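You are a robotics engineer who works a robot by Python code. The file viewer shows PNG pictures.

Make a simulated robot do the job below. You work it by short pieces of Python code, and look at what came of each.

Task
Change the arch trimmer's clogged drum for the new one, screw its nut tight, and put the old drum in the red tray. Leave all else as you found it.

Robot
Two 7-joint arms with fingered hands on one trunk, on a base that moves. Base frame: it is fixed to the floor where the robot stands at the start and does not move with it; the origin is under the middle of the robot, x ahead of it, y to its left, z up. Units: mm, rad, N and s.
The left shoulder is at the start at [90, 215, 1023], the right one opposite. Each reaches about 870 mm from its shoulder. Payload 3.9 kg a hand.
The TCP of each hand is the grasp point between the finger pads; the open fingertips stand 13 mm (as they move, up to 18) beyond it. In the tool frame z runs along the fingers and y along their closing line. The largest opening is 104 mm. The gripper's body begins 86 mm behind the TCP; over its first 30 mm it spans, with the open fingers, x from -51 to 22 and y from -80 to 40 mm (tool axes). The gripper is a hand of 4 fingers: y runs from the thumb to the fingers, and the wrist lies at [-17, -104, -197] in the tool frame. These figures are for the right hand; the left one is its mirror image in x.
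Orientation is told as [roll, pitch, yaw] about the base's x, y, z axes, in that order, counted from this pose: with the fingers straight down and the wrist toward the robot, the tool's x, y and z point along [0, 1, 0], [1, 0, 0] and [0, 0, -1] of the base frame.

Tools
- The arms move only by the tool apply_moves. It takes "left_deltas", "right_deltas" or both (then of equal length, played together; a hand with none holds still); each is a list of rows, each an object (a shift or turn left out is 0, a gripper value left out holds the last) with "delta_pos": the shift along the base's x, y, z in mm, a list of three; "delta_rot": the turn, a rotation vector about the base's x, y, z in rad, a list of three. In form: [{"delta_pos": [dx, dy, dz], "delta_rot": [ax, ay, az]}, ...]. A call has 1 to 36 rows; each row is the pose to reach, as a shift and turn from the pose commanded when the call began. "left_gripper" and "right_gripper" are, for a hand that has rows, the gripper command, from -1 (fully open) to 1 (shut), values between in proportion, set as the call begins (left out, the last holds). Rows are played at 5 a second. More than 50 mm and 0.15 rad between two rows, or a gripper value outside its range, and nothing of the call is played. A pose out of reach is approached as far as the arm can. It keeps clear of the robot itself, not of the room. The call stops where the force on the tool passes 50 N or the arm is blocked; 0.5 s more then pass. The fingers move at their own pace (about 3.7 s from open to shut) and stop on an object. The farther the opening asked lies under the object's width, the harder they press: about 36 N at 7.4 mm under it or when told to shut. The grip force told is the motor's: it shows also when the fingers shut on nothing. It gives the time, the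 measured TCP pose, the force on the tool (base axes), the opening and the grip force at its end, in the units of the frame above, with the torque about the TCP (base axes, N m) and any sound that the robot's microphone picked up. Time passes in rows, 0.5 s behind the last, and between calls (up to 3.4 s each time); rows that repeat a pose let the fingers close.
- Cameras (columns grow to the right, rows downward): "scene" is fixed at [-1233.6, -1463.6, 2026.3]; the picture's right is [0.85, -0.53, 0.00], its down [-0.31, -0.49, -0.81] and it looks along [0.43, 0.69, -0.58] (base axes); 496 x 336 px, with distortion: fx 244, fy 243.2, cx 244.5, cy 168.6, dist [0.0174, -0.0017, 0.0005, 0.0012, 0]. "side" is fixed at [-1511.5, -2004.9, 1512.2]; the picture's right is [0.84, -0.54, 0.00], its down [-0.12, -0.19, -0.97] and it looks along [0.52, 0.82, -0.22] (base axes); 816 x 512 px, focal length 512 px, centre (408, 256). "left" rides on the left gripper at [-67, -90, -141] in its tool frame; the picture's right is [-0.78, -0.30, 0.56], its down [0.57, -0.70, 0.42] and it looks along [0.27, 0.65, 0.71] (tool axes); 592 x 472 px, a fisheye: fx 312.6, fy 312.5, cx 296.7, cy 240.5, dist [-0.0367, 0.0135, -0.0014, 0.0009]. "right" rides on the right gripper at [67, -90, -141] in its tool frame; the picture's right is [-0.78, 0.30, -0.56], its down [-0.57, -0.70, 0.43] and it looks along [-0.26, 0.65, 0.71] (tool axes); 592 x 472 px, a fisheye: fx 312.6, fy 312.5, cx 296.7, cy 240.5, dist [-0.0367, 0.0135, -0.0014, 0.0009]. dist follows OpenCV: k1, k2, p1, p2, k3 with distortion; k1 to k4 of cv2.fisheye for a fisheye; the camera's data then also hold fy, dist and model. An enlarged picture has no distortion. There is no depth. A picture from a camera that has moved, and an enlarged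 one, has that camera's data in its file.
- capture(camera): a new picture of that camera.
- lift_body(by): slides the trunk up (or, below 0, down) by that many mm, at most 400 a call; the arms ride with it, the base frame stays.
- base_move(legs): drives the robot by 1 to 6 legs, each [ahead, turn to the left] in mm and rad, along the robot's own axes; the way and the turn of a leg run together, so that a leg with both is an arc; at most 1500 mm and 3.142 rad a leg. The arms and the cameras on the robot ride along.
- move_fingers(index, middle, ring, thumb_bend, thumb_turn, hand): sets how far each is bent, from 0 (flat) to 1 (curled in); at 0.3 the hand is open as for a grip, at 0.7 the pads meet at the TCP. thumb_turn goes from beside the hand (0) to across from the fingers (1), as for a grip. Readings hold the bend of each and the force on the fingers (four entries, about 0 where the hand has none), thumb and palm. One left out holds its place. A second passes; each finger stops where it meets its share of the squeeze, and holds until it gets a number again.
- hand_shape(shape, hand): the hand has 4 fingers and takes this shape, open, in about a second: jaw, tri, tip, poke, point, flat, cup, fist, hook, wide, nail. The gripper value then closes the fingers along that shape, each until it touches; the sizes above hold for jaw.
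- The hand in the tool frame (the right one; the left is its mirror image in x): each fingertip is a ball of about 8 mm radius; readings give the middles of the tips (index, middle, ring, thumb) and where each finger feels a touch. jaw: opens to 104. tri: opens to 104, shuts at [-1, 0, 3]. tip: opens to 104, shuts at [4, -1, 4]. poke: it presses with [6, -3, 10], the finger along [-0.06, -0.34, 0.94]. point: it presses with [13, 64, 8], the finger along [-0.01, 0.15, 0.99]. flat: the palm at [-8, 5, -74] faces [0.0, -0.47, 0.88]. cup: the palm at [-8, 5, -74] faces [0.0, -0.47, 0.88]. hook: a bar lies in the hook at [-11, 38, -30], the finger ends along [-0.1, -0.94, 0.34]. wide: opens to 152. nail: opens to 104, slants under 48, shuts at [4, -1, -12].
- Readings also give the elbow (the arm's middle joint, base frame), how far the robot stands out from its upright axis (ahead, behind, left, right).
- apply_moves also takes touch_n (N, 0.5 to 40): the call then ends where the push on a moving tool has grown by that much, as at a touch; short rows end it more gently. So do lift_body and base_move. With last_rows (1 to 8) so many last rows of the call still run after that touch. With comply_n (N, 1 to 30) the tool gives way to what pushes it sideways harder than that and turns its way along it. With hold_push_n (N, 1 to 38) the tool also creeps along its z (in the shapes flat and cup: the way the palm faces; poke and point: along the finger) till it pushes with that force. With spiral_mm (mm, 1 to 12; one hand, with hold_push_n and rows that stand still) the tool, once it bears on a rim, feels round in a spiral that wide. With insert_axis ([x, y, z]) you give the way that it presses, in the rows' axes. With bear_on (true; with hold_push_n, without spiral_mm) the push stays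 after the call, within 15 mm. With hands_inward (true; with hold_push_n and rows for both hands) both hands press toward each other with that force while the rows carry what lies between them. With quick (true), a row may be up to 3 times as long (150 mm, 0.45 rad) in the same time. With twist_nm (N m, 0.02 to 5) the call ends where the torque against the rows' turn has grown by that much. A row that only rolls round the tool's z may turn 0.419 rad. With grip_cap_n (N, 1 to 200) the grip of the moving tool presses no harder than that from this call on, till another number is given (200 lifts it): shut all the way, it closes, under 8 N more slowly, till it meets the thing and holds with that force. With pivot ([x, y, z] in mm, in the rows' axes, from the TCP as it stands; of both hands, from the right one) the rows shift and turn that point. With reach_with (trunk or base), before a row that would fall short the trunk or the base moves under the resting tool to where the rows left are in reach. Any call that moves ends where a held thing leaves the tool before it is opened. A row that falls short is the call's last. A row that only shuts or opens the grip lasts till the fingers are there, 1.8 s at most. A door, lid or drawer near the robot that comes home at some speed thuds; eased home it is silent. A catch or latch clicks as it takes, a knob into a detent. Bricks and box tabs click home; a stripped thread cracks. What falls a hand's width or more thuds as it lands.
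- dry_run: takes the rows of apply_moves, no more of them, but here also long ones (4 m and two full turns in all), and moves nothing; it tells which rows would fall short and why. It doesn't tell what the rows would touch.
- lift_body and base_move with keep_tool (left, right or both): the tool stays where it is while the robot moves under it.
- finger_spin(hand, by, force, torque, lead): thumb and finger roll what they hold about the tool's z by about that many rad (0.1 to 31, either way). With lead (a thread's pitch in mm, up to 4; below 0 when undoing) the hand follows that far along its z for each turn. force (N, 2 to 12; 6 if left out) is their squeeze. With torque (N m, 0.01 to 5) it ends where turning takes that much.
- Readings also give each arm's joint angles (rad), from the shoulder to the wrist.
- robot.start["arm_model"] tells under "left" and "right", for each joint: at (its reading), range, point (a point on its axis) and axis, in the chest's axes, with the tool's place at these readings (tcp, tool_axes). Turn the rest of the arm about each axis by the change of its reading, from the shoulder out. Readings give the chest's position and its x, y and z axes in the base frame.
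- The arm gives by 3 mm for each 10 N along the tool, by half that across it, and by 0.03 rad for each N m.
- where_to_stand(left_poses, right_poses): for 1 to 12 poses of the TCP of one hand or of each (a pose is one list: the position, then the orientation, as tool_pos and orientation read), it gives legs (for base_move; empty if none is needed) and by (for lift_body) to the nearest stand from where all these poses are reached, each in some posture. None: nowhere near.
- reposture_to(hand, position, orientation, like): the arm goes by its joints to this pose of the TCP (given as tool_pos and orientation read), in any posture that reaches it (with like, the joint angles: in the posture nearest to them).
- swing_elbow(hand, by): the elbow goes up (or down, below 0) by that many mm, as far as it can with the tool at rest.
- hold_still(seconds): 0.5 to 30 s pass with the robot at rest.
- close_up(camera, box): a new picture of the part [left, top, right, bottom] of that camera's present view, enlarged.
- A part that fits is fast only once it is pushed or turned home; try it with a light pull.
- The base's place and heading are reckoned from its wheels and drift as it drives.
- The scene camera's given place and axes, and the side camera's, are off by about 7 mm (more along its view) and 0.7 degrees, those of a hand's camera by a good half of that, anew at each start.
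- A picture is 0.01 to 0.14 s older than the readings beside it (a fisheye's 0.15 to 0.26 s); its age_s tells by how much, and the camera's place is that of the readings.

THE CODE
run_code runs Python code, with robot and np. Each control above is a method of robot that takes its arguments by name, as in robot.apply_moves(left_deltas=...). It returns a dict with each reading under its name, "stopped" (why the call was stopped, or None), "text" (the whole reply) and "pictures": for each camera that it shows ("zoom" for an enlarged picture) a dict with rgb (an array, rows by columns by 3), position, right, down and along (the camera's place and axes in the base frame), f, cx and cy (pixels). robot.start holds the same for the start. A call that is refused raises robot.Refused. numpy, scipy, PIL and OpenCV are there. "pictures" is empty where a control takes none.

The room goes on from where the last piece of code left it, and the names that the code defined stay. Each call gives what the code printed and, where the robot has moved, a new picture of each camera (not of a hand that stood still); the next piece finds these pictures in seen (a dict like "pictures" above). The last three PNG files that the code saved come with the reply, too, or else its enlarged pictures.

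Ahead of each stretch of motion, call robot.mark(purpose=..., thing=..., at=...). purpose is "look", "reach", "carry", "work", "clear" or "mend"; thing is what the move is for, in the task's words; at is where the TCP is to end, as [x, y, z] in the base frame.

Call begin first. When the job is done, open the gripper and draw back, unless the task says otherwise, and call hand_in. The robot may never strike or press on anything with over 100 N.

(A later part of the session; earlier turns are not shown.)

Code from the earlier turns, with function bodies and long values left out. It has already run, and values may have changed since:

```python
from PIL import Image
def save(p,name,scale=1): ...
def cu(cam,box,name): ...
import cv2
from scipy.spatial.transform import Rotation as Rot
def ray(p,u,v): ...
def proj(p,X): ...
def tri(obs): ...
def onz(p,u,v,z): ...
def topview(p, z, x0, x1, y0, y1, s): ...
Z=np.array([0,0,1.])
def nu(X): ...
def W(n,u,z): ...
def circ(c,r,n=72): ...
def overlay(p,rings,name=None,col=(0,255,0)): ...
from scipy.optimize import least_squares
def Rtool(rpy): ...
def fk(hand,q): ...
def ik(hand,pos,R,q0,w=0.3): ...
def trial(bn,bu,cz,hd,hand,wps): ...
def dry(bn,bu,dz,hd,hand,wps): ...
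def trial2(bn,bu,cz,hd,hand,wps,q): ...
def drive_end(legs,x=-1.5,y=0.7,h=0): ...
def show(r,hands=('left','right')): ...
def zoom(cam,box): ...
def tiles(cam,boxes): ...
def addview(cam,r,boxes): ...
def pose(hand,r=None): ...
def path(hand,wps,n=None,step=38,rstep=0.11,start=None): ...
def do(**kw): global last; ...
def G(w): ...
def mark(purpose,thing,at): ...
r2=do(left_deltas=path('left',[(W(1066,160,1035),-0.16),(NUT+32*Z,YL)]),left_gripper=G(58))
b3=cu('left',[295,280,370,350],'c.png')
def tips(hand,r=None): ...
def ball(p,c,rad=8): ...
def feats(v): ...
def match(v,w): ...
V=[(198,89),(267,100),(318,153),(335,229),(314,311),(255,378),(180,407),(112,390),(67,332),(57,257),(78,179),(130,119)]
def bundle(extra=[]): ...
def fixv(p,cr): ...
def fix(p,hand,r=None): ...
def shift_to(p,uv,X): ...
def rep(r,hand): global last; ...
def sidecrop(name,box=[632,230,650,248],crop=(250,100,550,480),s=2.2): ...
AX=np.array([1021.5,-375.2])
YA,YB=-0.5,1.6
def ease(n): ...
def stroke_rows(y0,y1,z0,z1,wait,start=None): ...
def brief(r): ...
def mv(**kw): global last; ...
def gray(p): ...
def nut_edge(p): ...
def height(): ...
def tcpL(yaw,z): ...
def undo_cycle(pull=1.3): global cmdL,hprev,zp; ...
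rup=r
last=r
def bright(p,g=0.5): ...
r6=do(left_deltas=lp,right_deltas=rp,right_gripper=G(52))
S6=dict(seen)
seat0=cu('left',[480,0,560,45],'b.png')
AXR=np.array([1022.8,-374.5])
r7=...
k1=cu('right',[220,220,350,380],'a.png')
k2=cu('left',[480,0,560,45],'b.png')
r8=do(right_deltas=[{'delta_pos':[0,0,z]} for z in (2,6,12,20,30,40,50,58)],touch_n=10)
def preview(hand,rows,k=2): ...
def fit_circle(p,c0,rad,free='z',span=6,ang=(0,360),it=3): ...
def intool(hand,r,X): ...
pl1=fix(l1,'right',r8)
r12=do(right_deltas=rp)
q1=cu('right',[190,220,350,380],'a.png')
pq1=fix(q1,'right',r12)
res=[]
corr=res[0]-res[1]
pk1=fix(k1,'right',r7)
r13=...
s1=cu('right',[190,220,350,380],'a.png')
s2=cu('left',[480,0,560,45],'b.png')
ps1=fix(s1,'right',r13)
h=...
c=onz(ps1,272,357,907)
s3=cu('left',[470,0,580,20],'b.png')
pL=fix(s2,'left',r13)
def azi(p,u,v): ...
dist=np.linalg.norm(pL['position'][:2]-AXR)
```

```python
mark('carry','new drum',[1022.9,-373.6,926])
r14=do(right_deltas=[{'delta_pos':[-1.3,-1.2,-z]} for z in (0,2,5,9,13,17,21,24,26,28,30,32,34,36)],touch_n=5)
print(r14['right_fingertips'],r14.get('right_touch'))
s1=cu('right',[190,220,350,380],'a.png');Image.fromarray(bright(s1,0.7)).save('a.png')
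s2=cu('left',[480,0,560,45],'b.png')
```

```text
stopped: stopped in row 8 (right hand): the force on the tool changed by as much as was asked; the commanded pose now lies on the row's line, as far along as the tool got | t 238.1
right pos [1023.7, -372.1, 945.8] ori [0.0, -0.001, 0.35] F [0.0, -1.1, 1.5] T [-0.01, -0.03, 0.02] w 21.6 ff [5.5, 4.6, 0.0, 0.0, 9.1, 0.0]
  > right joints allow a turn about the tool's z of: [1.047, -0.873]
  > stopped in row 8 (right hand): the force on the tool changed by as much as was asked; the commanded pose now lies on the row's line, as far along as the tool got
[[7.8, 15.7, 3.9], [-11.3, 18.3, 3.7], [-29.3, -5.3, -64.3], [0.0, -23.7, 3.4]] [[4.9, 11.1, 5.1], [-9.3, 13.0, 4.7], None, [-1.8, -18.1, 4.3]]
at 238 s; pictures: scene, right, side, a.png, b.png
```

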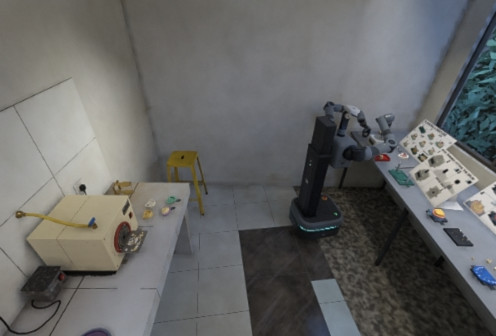

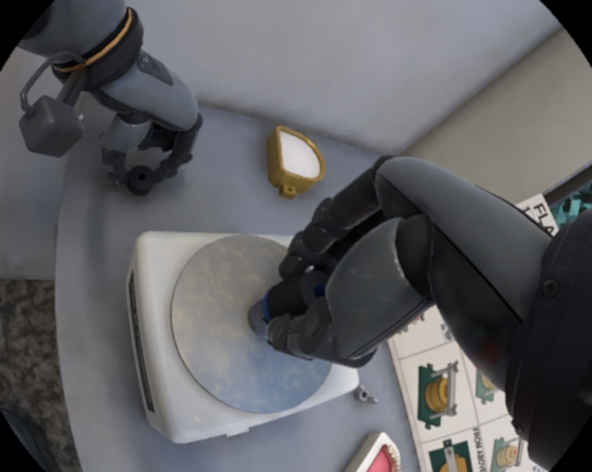

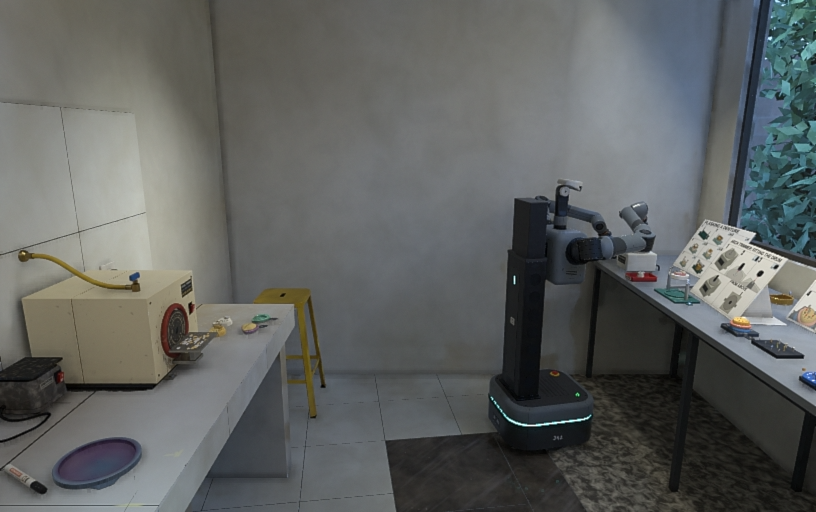

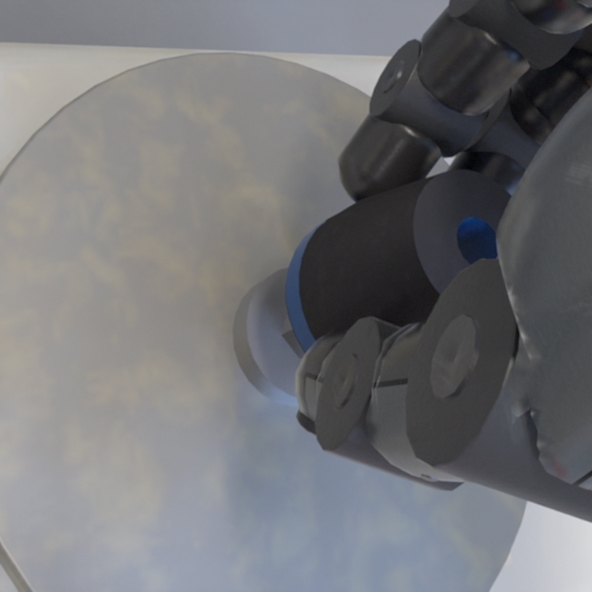

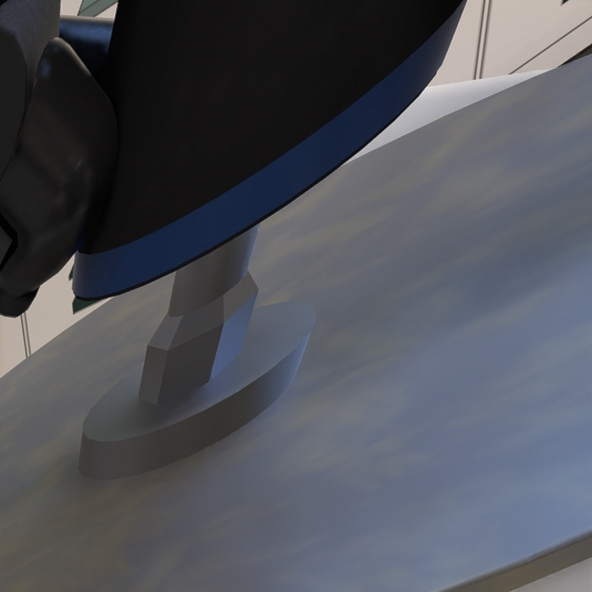

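```python
pL=fix(s2,'left',r14);print('rim vs collar',(azi(pL,73,295)-azi(pL,80,468)-0.0205)*148)
PV=np.array([-3.5,-2.1,0])
piv=[float(v) for v in Rtool(pose('right')[1])@PV]
mark('work','new drum',[1023.2,-373,926])
r15=do(right_deltas=[{'delta_pos':[-0.5,-0.8,0],'delta_rot':[0,0,-0.3*s]} for s in np.linspace(1/8,1,8)],pivot=piv,hold_push_n=5)
print(r15['right_fingertips'],r15.get('right_touch'))
s1=cu('right',[190,220,350,380],'a.png');Image.fromarray(bright(s1,0.7)).save('a.png')
s2=cu('left',[480,0,560,45],'b.png')
```

```text
rim vs collar 0.7162781582989389
stopped: None | t 240.2
right pos [1022.4, -372.4, 934.1] ori [-0.001, -0.005, 0.046] F [-1.4, 2.1, 1.1] T [0.0, 0.0, 0.01] w 21.5 ff [5.9, 4.2, 0.0, 0.0, 9.2, 0.0]
  > right joints allow a turn about the tool's z of: [0.873, -1.222]
[[7.8, 15.7, 3.9], [-11.3, 18.3, 3.7], [-29.3, -5.3, -64.3], [0.0, -23.7, 3.4]] [[4.8, 11.2, 5.3], [-8.8, 13.2, 4.8], None, [-1.7, -17.8, 4.1]]
at 240 s; pictures: scene, right, side, a.png, b.png
```

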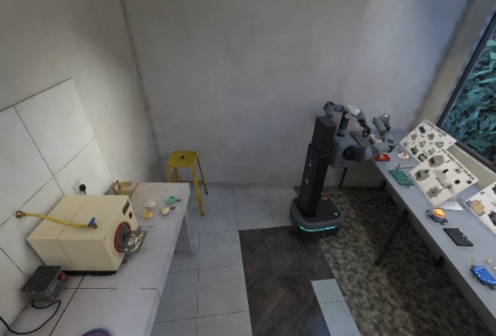

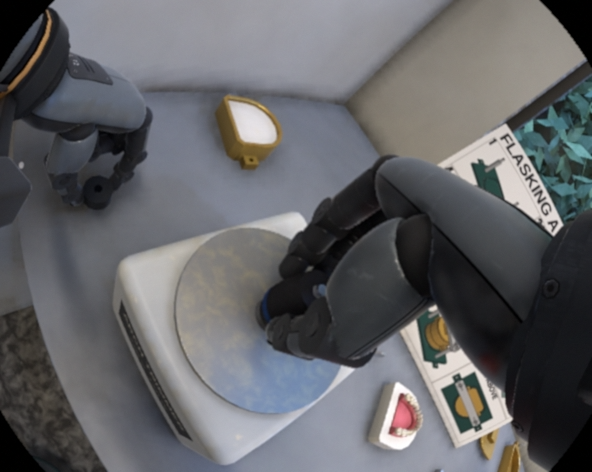

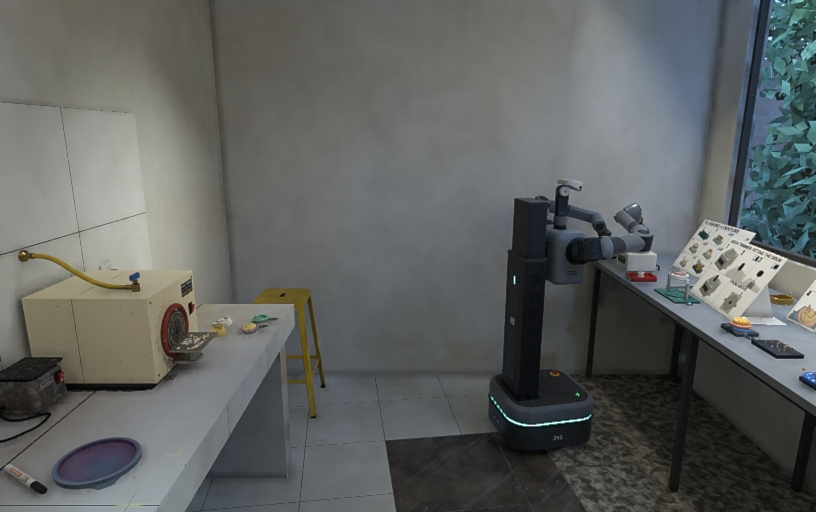

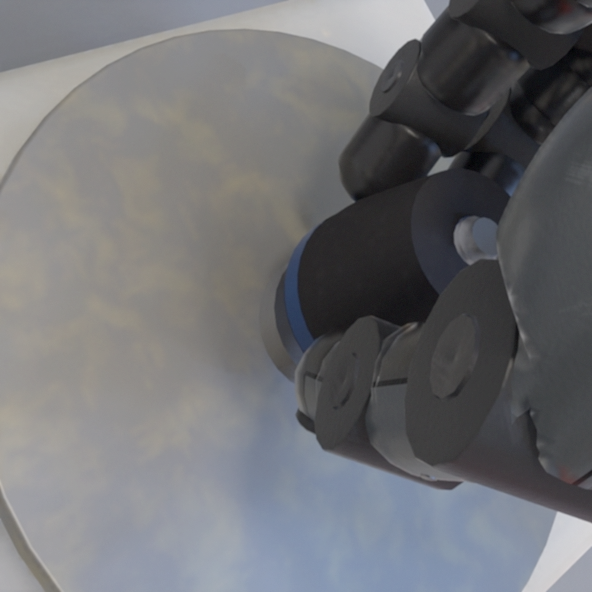

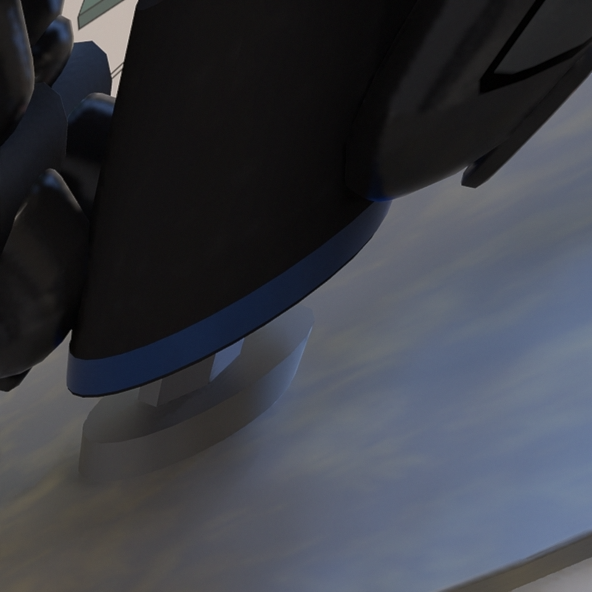

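```python
piv=[float(v) for v in Rtool(pose('right')[1])@np.array([-2.5,-2.0,0])]
mark('work','new drum',[1022.4,-372.4,926])
r16=do(right_deltas=[{'delta_pos':[-0.3,0.4,0],'delta_rot':[0,0,0.04*i]} for i in range(1,29)],pivot=piv,hold_push_n=5,twist_nm=0.1)
print(r16['right_fingertips'],r16.get('right_touch'))
s1=cu('right',[190,220,350,380],'a.png');Image.fromarray(bright(s1,0.7)).save('a.png')
s2=cu('left',[480,0,560,45],'b.png');Image.fromarray(np.hstack([bright(seat0,0.7),bright(s2,0.7)])).save('b.png')
```

```text
stopped: stopped in row 20 (right hand): the torque grew by the amount asked; the commanded pose is now the measured one | t 244.7
right pos [1021.9, -372.3, 928.2] ori [-0.002, -0.005, 0.784] F [-0.6, 0.4, 0.8] T [0.0, -0.02, -0.11] w 21.7 ff [5.8, 5.3, 0.1, 0.2, 10.5, 0.0]
  > right joints allow a turn about the tool's z of: [1.571, -0.524]
  > stopped in row 20 (right hand): the torque grew by the amount asked; the commanded pose is now the measured one
[[8.3, 14.8, 3.8], [-9.7, 17.4, 4.1], [-29.3, -5.3, -64.3], [0.7, -23.5, 3.5]] [[6.2, 10.1, 5.2], [-9.0, 13.4, 5.4], None, [-0.1, -17.9, 4.3]]
at 245 s; pictures: scene, right, side, a.png, b.png
```

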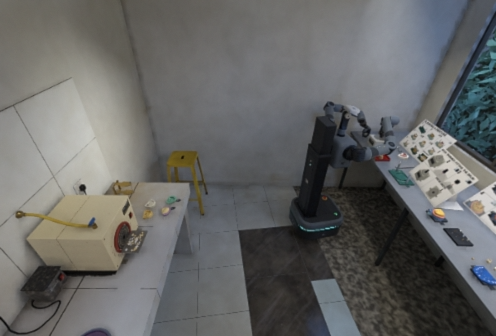

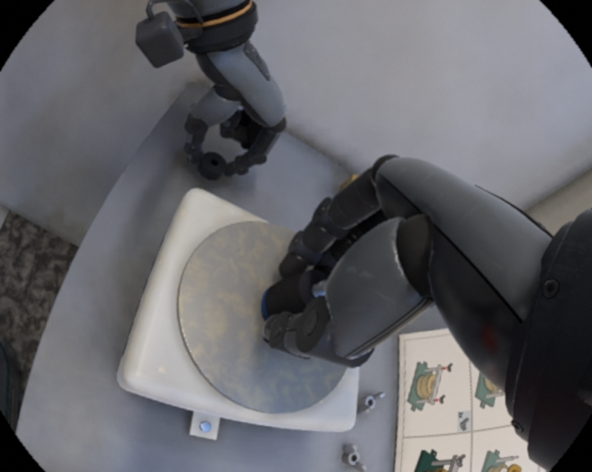

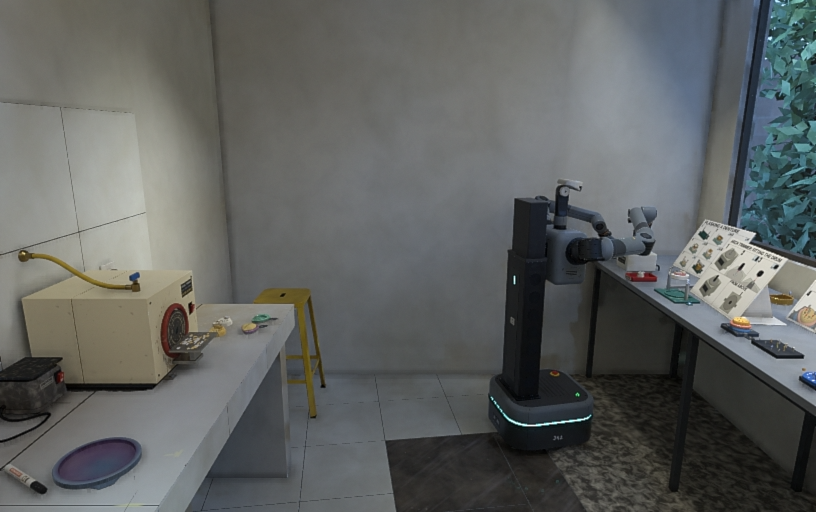

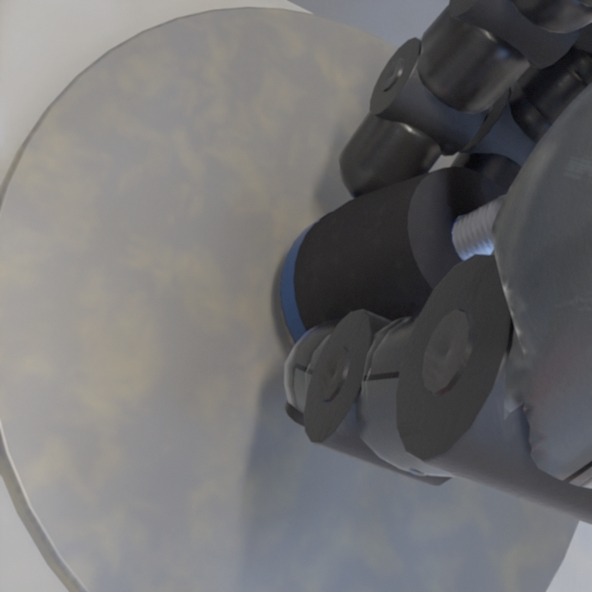

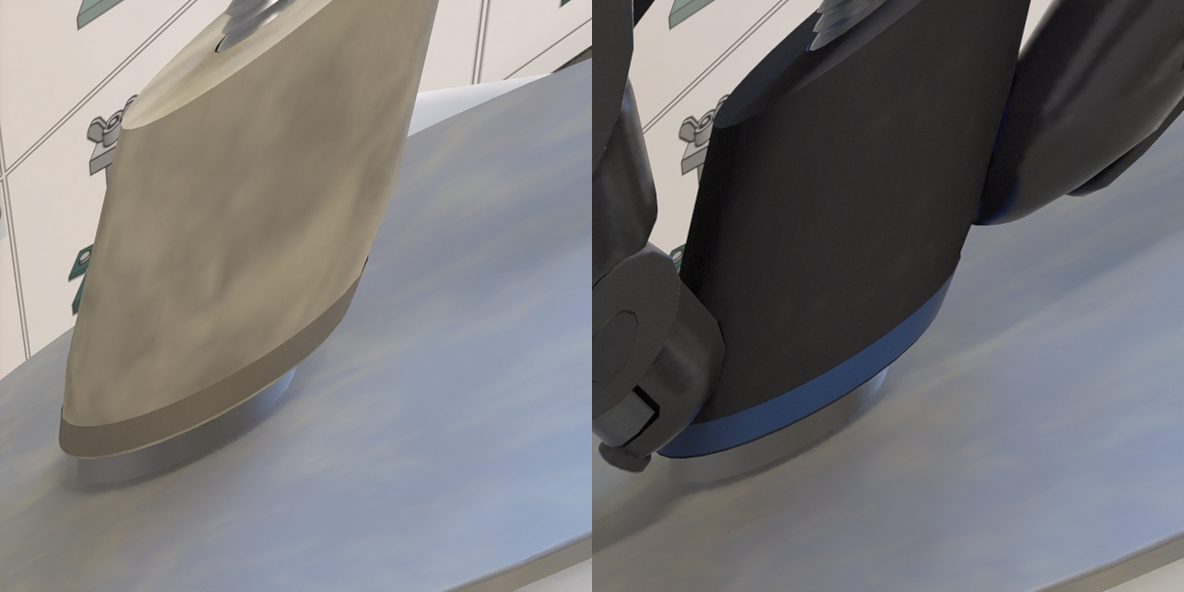

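```python
u1=cu('left',[275,262,355,332],'a.png');Image.fromarray(bright(u1,0.5)).resize((1184,1184),Image.BICUBIC).save('a.png')
u2=cu('right',[185,140,245,195],'b.png');Image.fromarray(bright(u2,0.5)).save('b.png')
print(last['left_fingertips'],last['left_touch'],last['left_finger forces'],pose('left'))
```

```text
[[-8.3, 17.8, 4.7], [11.5, -3.4, -53.5], [29.2, -5.3, -60.9], [0.0, -21.5, 2.0]] [[-9.4, 13.3, 4.8], None, None, [-3.5, -14.8, 3.1]] [3.0, 0.1, 0.0, 0.0, 3.2, 0.1] (array([1057.6, -198.4,  829. ]), array([ 0. ,  0. , -0.2]))
at 245 s; pictures: a.png, b.png
```

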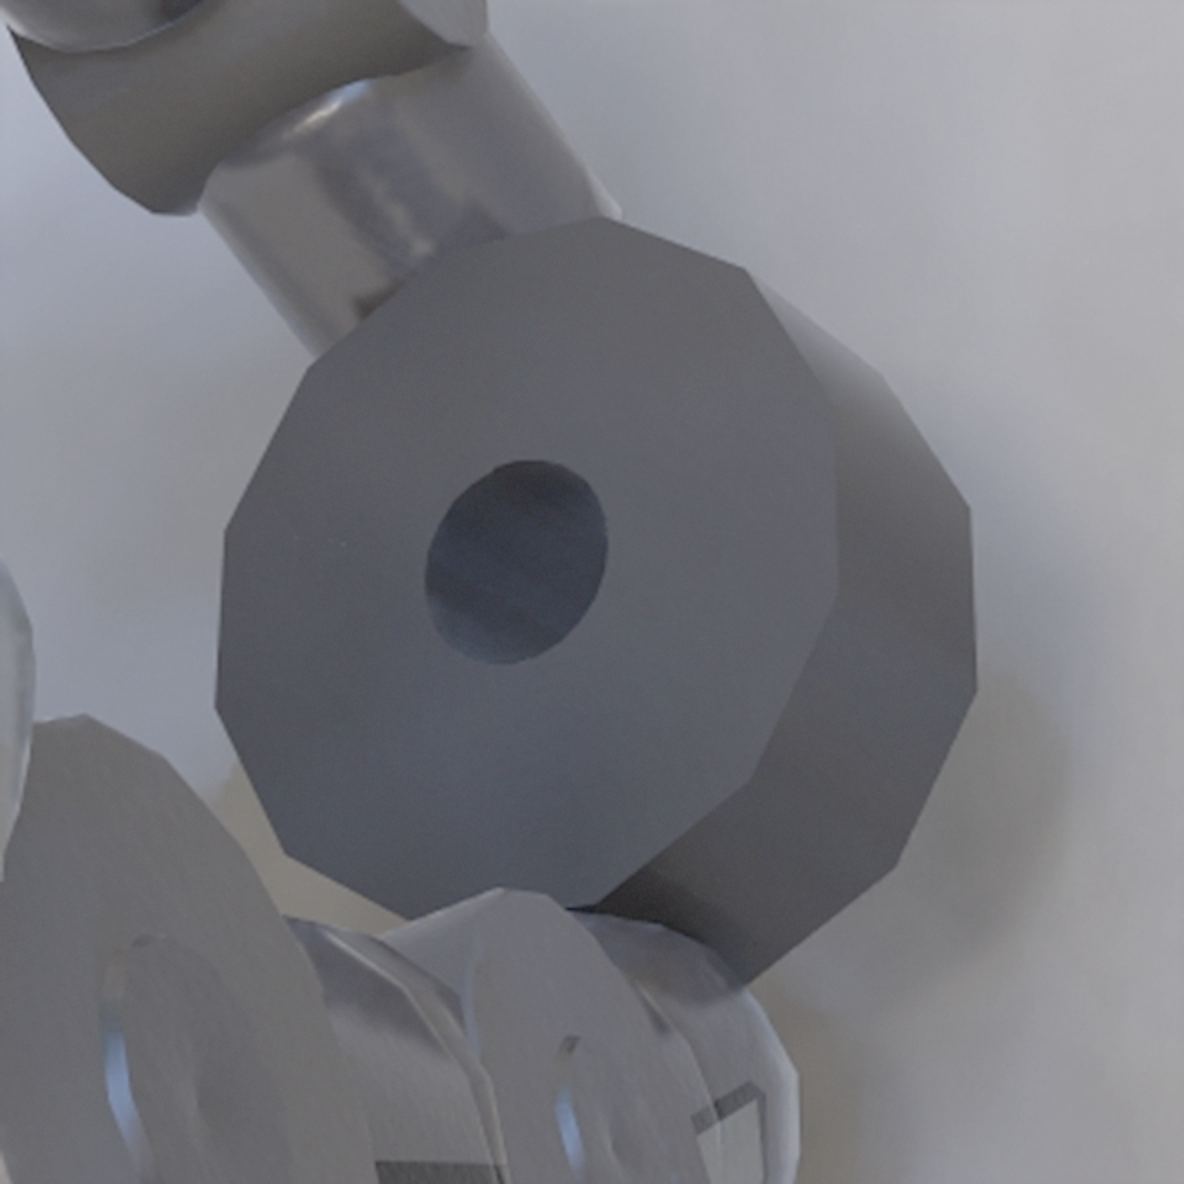

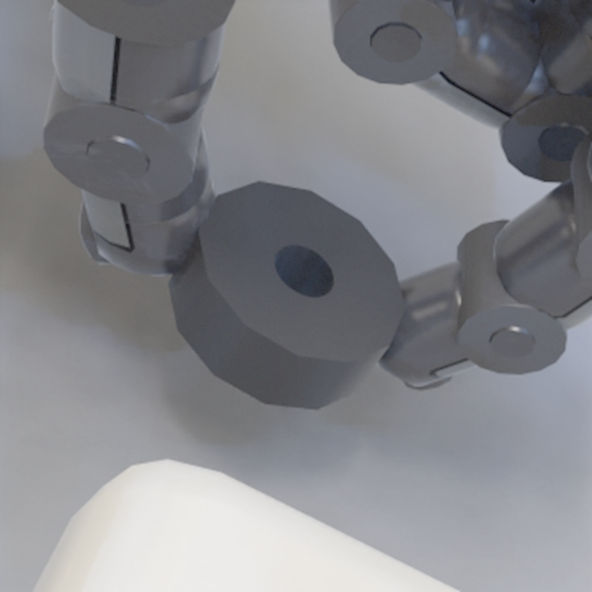

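```python
def nutfit(p,top,bot,c0,h=12,name=None,extra=None):
    # top, bot: {corner index (clockwise in picture): (u,v)}
    def pts(x,idx,dz):
        a=x[5]-np.radians(30)*np.array(idx);L=np.stack([15*np.cos(a),15*np.sin(a),np.full(len(a),dz)],1)
        return x[:3]+Rot.from_rotvec([x[3],x[4],0]).apply(L)
    def f(x):
        r=[(proj(p,pts(x,list(top),0))-np.array(list(top.values()))).ravel()]
        if bot: r.append((proj(p,pts(x,list(bot),-x[6]))-np.array(list(bot.values()))).ravel())
        r.append([(x[6]-h)*3]);return np.concatenate(r)
    k=list(top)[0];d=onz(p,*top[k],c0[2])-c0
    s=least_squares(f,np.r_[c0,0,0,np.arctan2(d[1],d[0])+np.radians(30)*k,h]);x=s.x
    return x,np.sqrt(np.mean(s.fun**2))
half=lambda D:{k:((u+.5)/2-.5,(v+.5)/2-.5) for k,(u,v) in D.items()}
pu=fix(u1,'left')
top=half({0:(606,215),1:(746,267),2:(834,412),3:(837,606),4:(753,782),7:(286,853),8:(214,709),9:(223,531),10:(310,365),11:(449,251)})
bot=half({1:(880,372),2:(970,508),3:(978,694),4:(898,866)})
x,e=nutfit(pu,top,bot,onz(pu,258,281,832));Rt=Rtool(pose('left')[1])
ax=Rot.from_rotvec([x[3],x[4],0]).apply([0,0,1.])
print(x,e,'centre in tool',intool('left',last,x[:3]),'axis in tool',np.round(Rt.T@ax,3)*100,'cam in tool',intool('left',last,u1['position']))
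nut_c=intool('left',last,x[:3]);nut_ax=Rt.T@ax
# same fit on the nut when it was tight (level reference)
pb=fix(b3,'left',r2);xb,e=nutfit(pb,dict(enumerate(V)),{3:(395,264),5:(321,410),6:(249,435)},onz(pb,191.5,244.5,957));print(xb,np.degrees(xb[3:5]),e)
pv=fix(u2,'right');xv,e=nutfit(pv,{0:(260,181),1:(312,190),2:(361,222),3:(395,266),4:(405,312),5:(389,347),6:(349,362),7:(296,353),8:(244,322),9:(208,276),10:(199,230),11:(218,196)},{6:(318,408),7:(265,403),8:(214,375),9:(179,332),10:(169,285)},onz(pv,304,271,832))
print(xv,e,np.round(Rt.T@Rot.from_rotvec([xv[3],xv[4],0]).apply([0,0,1.]),3)*100)
```

```text
[1054.64 -203.66  832.48    0.02    0.01   -0.88   11.99] 1.1747468529703509 centre in tool [-5.72 -1.89 -3.49] axis in tool [  -1.4    0.6 -100. ] cam in tool [ -64.88  -89.73 -140.79]
[1023.56 -374.97  957.58   -0.      0.01   -0.57   12.22] [-0.05  0.84] 1.1227287779745059
[1053.33 -205.78  833.87    0.01    0.01    1.73   12.04] 1.0525627229385526 [  -0.     0.8 -100. ]
at 245 s; pictures: none, as the robot has not moved
```

```python
def camat(hand,P,yaw):
    p=dict(seen[hand]) if hand in seen else dict(S6[hand]);Rt=Rtool([0,0,yaw]);s=1 if hand=='right' else -1
    p['position']=P+Rt@np.array([67*s,-90,-141]);p['right']=Rt@np.array([-0.776,0.296*s,-0.557*s]);p['down']=Rt@np.array([-0.572*s,-0.701,0.425]);p['along']=Rt@np.array([-0.265*s,0.648,0.714]);return p
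REST=W(1000,-70,990)
print(proj(camat('right',REST,0.4),np.r_[AX,960]))
NC=np.array([-7.4,-2.1,-3.6])
LH=np.array([1019.8,-376.2,985.0])-Rtool([0,0,YB])@NC;print(LH,rup['left_tool_pos'])
p0,o0=pose('right')
rp1=[{'delta_pos':[0,0,z]} for z in (0,0,0,8,28,55)]
rp=path('right',[(W(1050,150,1000),0.62),(REST,0.4)],start=(p0+[0,0,55],o0))
lp=path('left',[(W(1008,380,945),0.05),(W(1042,300,1003),0.8),(LH+[0,0,14],1.5),(LH,YB)],n=24)
rp=rp+[rp[-1]]*(len(lp)-len(rp))
print(max(np.linalg.norm(np.diff([r_['delta_rot'] for r_ in lp],axis=0),axis=1)))
print(robot.dry_run(left_deltas=lp,right_deltas=[{'delta_pos':list(np.array(r_['delta_pos'])+[0,0,55]),'delta_rot':r_['delta_rot']} for r_ in rp])['text'])
```

```text
[[278.33  74.45]]
[1012.34 -374.32  981.4 ] [1015.1, -374.2, 983.8]
0.1033798758356438
every row is in reach
left fingertips at the last pose, as now bent (base frame): [[1019.0, -354.0, 978.0], [1000.0, -377.0, 1036.0], [981.0, -380.0, 1043.0], [1012.0, -394.0, 980.0]]
right fingertips at the last pose, as now bent (base frame): [[827.0, -570.0, 985.0], [835.0, -587.0, 985.0], [822.0, -613.0, 1053.0], [794.0, -591.0, 986.0]]
at 245 s; pictures: scene, side
```

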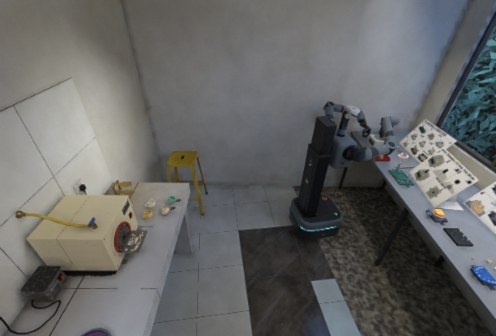

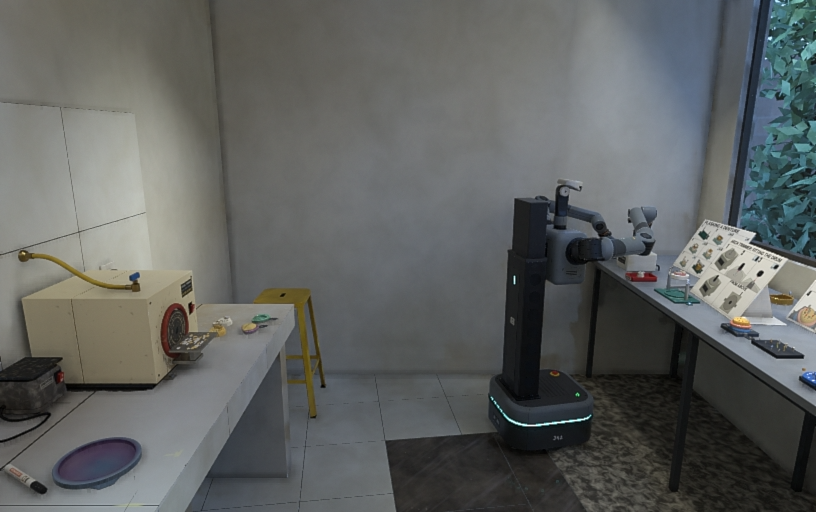

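```python
mark('clear','new drum',p0+[0,0,55])
r=do(right_deltas=rp1,right_gripper=G(52))
v0=cu('left',[480,0,560,45],'c.png')
if r['stopped'] is None and r['right_grip_width']>42:
    LH=np.array([1013.0,-374.2,978.0])
    rp=path('right',[(W(1050,150,1000),0.62),(REST,0.4)])
    lp=path('left',[(W(1008,380,945),0.05),(W(1042,300,1003),0.8),(LH+[0,0,16],1.5),(LH,YB)],n=24)
    rp=rp+[rp[-1]]*(len(lp)-len(rp))
    mark('carry',"arch trimmer's nut",LH)
    r17=do(left_deltas=lp,right_deltas=rp)
    print(r17['left_fingertips'],r17.get('left_touch'))
    v1=cu('left',[250,230,370,370],'a.png');Image.fromarray(bright(v1,0.6)).save('a.png')
    v2=cu('right',[248,44,308,104],'b.png');Image.fromarray(bright(v2,0.6)).save('b.png')
    v3=cu('scene',[372,122,392,142],'c.png')
```

```text
stopped: None | t 247.5
right pos [1023.0, -373.1, 981.8] ori [-0.001, -0.004, 0.788] F [-0.4, 0.1, 0.5] T [0.01, 0.0, 0.01] w 51.7 ff [0.0, 0.0, 0.0, 0.0, 0.0, 0.1]
  > right joints allow a turn about the tool's z of: [1.571, -0.349]
stopped: None | t 252.7
left pos [1011.3, -373.1, 980.0] ori [-0.001, 0.001, 1.604] F [1.5, -0.8, -0.2] T [0.02, 0.01, -0.02] w 23.1 ff [2.9, 0.0, 0.1, 0.0, 3.0, 0.0]
right pos [814.8, -581.0, 988.4] ori [-0.002, -0.002, 0.404] F [0.2, -0.5, -0.1] T [-0.03, 0.0, 0.0] w 51.6 ff [0.1, 0.0, 0.0, 0.1, 0.0, 0.0]
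  > left joints allow a turn about the tool's z of: [2.269, -0.175]
  > right joints allow a turn about the tool's z of: [2.967, -3.142]
[[-7.5, 18.2, 5.2], [11.5, -3.4, -53.5], [29.2, -5.3, -60.9], [0.0, -21.5, 2.0]] [[-10.6, 12.9, 3.5], None, None, [-3.9, -15.2, 2.8]]
at 253 s; pictures: scene, right, left, side, a.png, b.png, c.png
```

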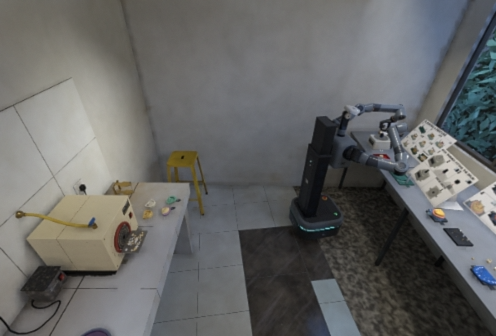

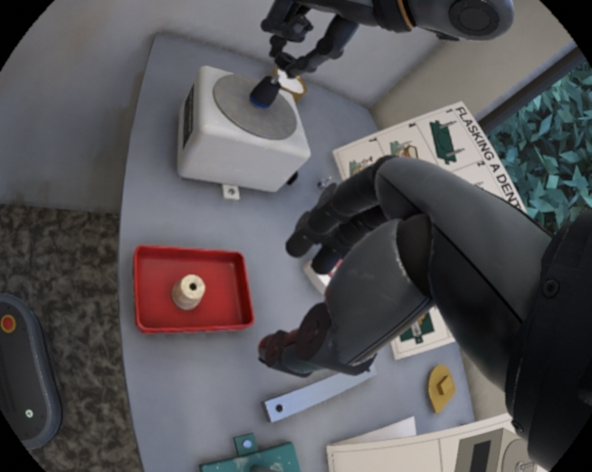

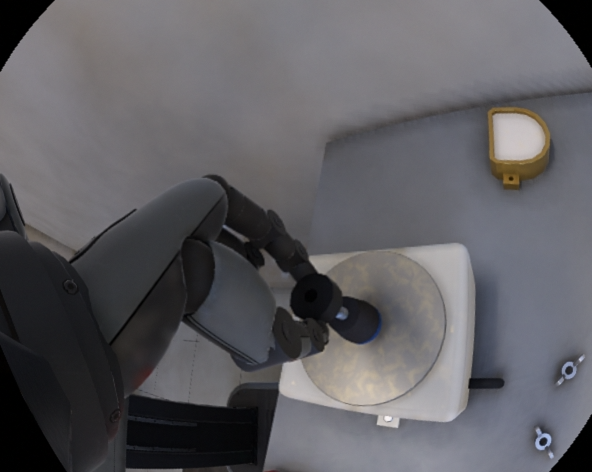

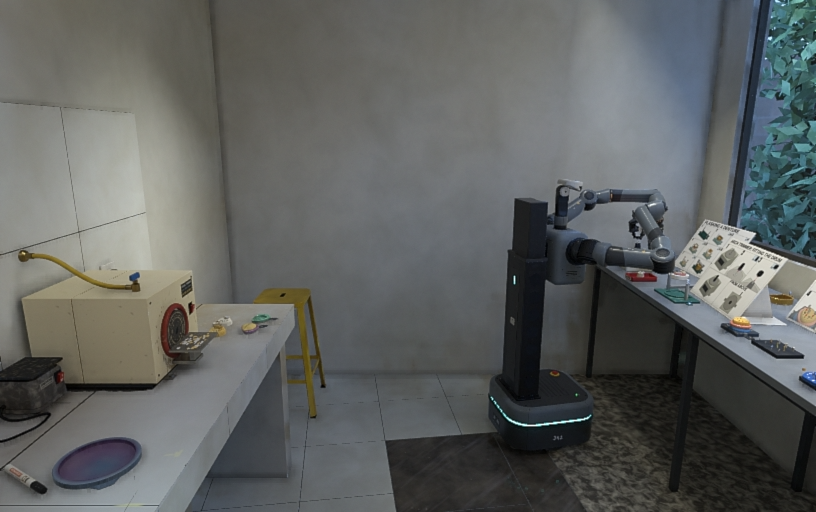

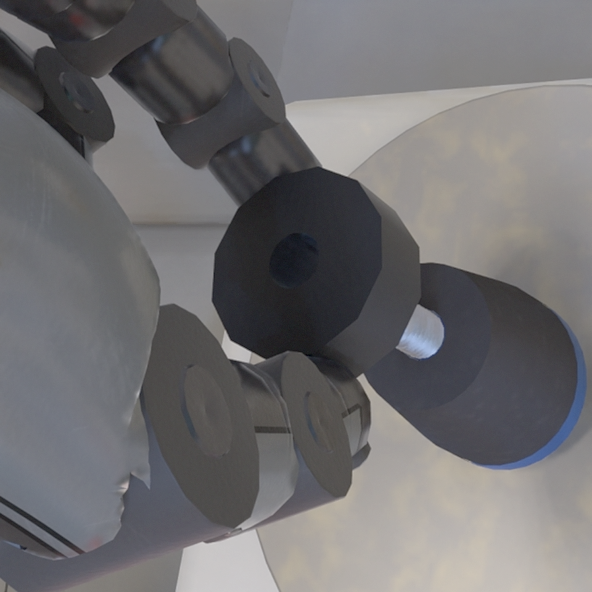

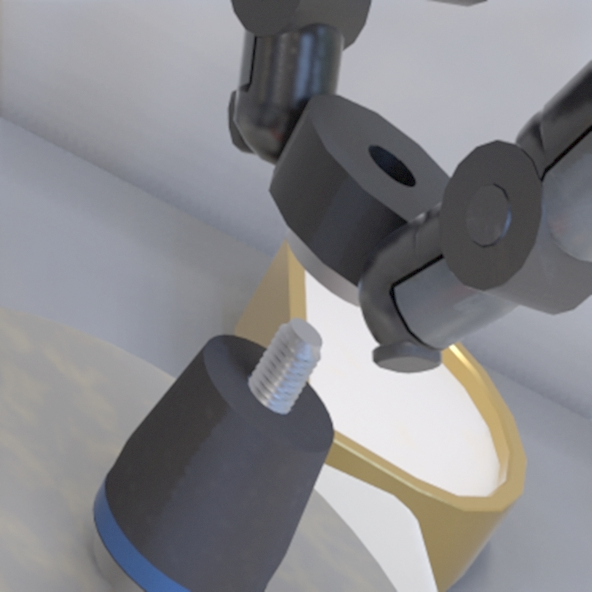

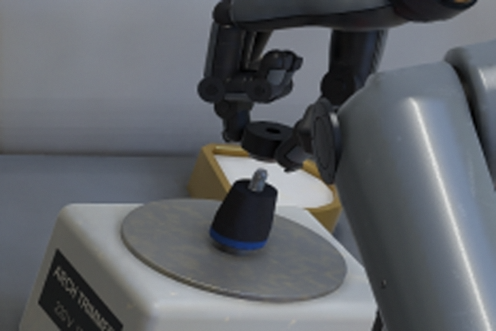

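```python
pA=fix(v1,'left');pB=fix(v2,'right')
Xn,e1_=tri([(pA,294.5,260),(pB,392,166)]);Xs,e2_=tri([(pA,423,334),(pB,270,391)]);print(Xn,e1_,Xs,e2_,Xn-Xs)
rowsA=[];rhs=[]
for p,a,b in [(pA,(294.5,260),(423,334)),(pB,(392,166),(306,333)),(v3,(273,127),(262,171))]:
    dist=np.linalg.norm(np.array(p['position'])[:2]-Xs[:2]);a0=azi(p,*b);lat=(azi(p,*a)-a0)*dist
    rowsA.append([-np.sin(a0),np.cos(a0)]);rhs.append(lat);print(np.array(rowsA[-1]),lat)
print(np.linalg.lstsq(np.array(rowsA),np.array(rhs),rcond=None)[0])
cs,_,e=fit_circle(pA,onz(pA,423,334,Xs[2]),12.5,ang=(-120,70));print(cs,e)
```

```text
[1021.63 -375.97  984.2 ] [0.2, 0.2] [1022.35 -377.11  944.34] [0.6, 0.6] [-0.72  1.14 39.87]
[-0.83 -0.55] 0.08755356562002756
[-0.49  0.87] 1.815252568307437
[-0.43  0.9 ] 2.5750936991110898
[-1.28  1.81]
[1021.41 -375.6   942.85] 0.03670294052459955
at 253 s; pictures: none, as the robot has not moved
```

```python
p0,o0=pose('left')
mark('carry',"arch trimmer's nut",p0+[1.1,-1.5,-19])
r18=do(left_deltas=[{'delta_pos':[1.1,-1.5,-z]} for z in (3,7,10,12,13.5,15,16.5,18,19,20,21)],touch_n=2)
print(r18['left_fingertips'],r18.get('left_touch'))
def look():
    a=zoom('left',[250,230,370,370]);b=zoom('right',[248,44,308,104])
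    Image.fromarray(np.hstack([bright(a,0.6),bright(b,0.6)])).save('a.png');return a,b
w1,w2=look()
```

```text
stopped: stopped in row 8 (left hand): the force on the tool changed by as much as was asked; the commanded pose now lies on the row's line, as far along as the tool got | t 254.8
left pos [1013.6, -373.8, 962.5] ori [-0.001, -0.002, 1.602] F [-1.1, 0.5, -0.8] T [0.06, 0.03, -0.03] w 23.1 ff [3.2, 0.0, 0.0, 0.0, 3.2, 0.0]
  > left joints allow a turn about the tool's z of: [2.269, -0.175]
  > stopped in row 8 (left hand): the force on the tool changed by as much as was asked; the commanded pose now lies on the row's line, as far along as the tool got
[[-7.5, 18.2, 5.2], [11.5, -3.4, -53.5], [29.2, -5.3, -60.9], [0.0, -21.5, 2.0]] [[-9.6, 12.0, 5.1], None, None, [-2.7, -15.3, 1.1]]
at 255 s; pictures: scene, left, side, a.png
```

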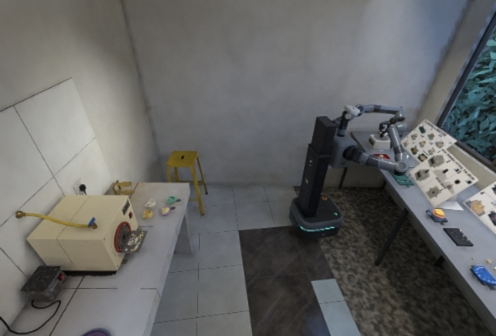

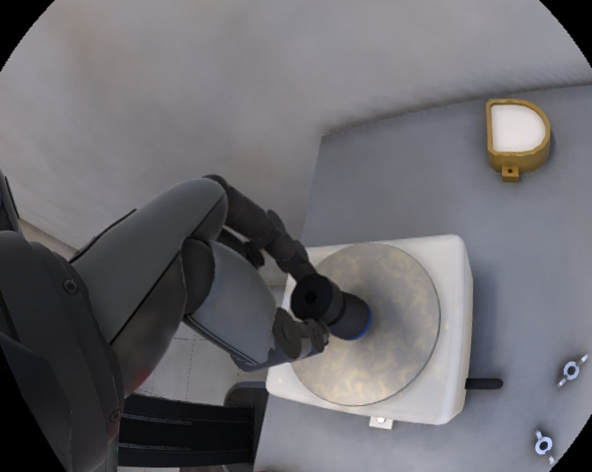

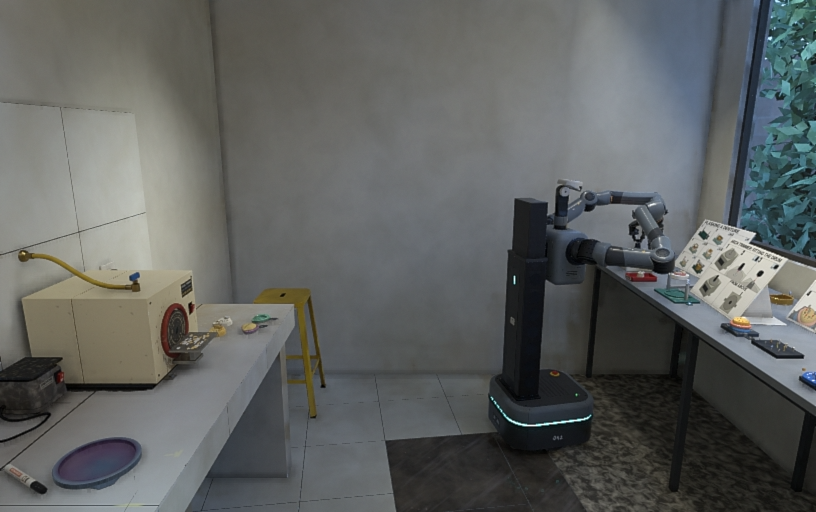

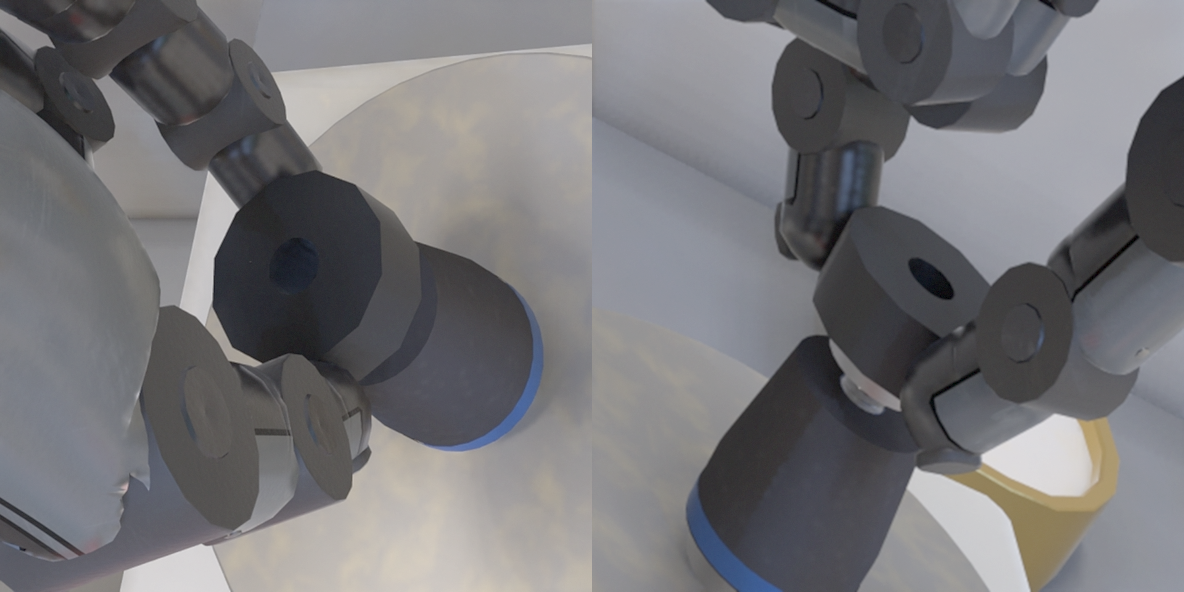

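```python
def hole_uv(b,guess):
    g=cv2.GaussianBlur(gray(b),(0,0),1.5);u,v=[int(round(t)) for t in guess];w=g[v-32:v+33,u-34:u+35]
    ring=np.median(np.r_[w[4,:30],w[:30,4],w[-5,-30:],w[-30:,-5]]);core=np.percentile(w[24:41,26:43],30)
    m=(w<(ring+core)/2).astype(np.uint8);n,lab,stt,cen=cv2.connectedComponentsWithStats(m);k=lab[32,34]
    return cen[k]+[u-34,v-32],stt[k,4]
def nut_h(b,uv):
    p=dict(pB);p['rgb']=b['rgb'];o,d=ray(p,*uv);o2,d2=ray(p,270,391)
    L=np.linalg.norm(o[:2]-Xs[:2]);z=L*(d[2]/np.linalg.norm(d[:2])-d2[2]/np.linalg.norm(d2[:2]))
    return z-16,(azi(p,*uv)-azi(p,270,391))*L
huv,ar=hole_uv(w2,(339,279));print(huv,ar,nut_h(w2,huv))
PIN0=np.array([-4.6,-1.2,4.0]);PINL=np.array([-7.2,-2.3,4.0])
zp=958.5
mark('work',"arch trimmer's nut",tcpL(YA,zp-1.2))
r19=mv(left_deltas=stroke_rows(YB,YA,zp,zp-1.3,0),twist_nm=0.15)
print(r19['left_fingertips'],r19.get('left_touch'),r19['left_tool_pos'])
w1,w2=look();huv,ar=hole_uv(w2,huv);print(huv,ar,nut_h(w2,huv))
```

```text
[338.73 278.72] 1050 (np.float64(5.6535960199918485), np.float64(-0.12849638920199888))
None 258.4 mid [1024.53 -372.92  959.09] ori [0.0, -0.009, -0.499] F [0.7, 2.7, 0.3] T [0.01, -0.01, 0.01] w 23.1 ff [3.6, 0.0, 0.0, 0.1, 4.4, 0.0] elb u 367 []
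[[-7.6, 17.8, 4.6], [11.0, -2.5, -53.1], [29.2, -5.3, -60.9], [-0.3, -21.0, 2.8]] [[-10.3, 12.2, 4.0], None, None, [-2.9, -14.8, 2.3]] [1027.8, -370.2, 962.8]
[339.28 284.5 ] 1051 (np.float64(5.006231915893618), np.float64(-0.6452801511204749))
at 258 s; pictures: scene, left, side, a.png
```

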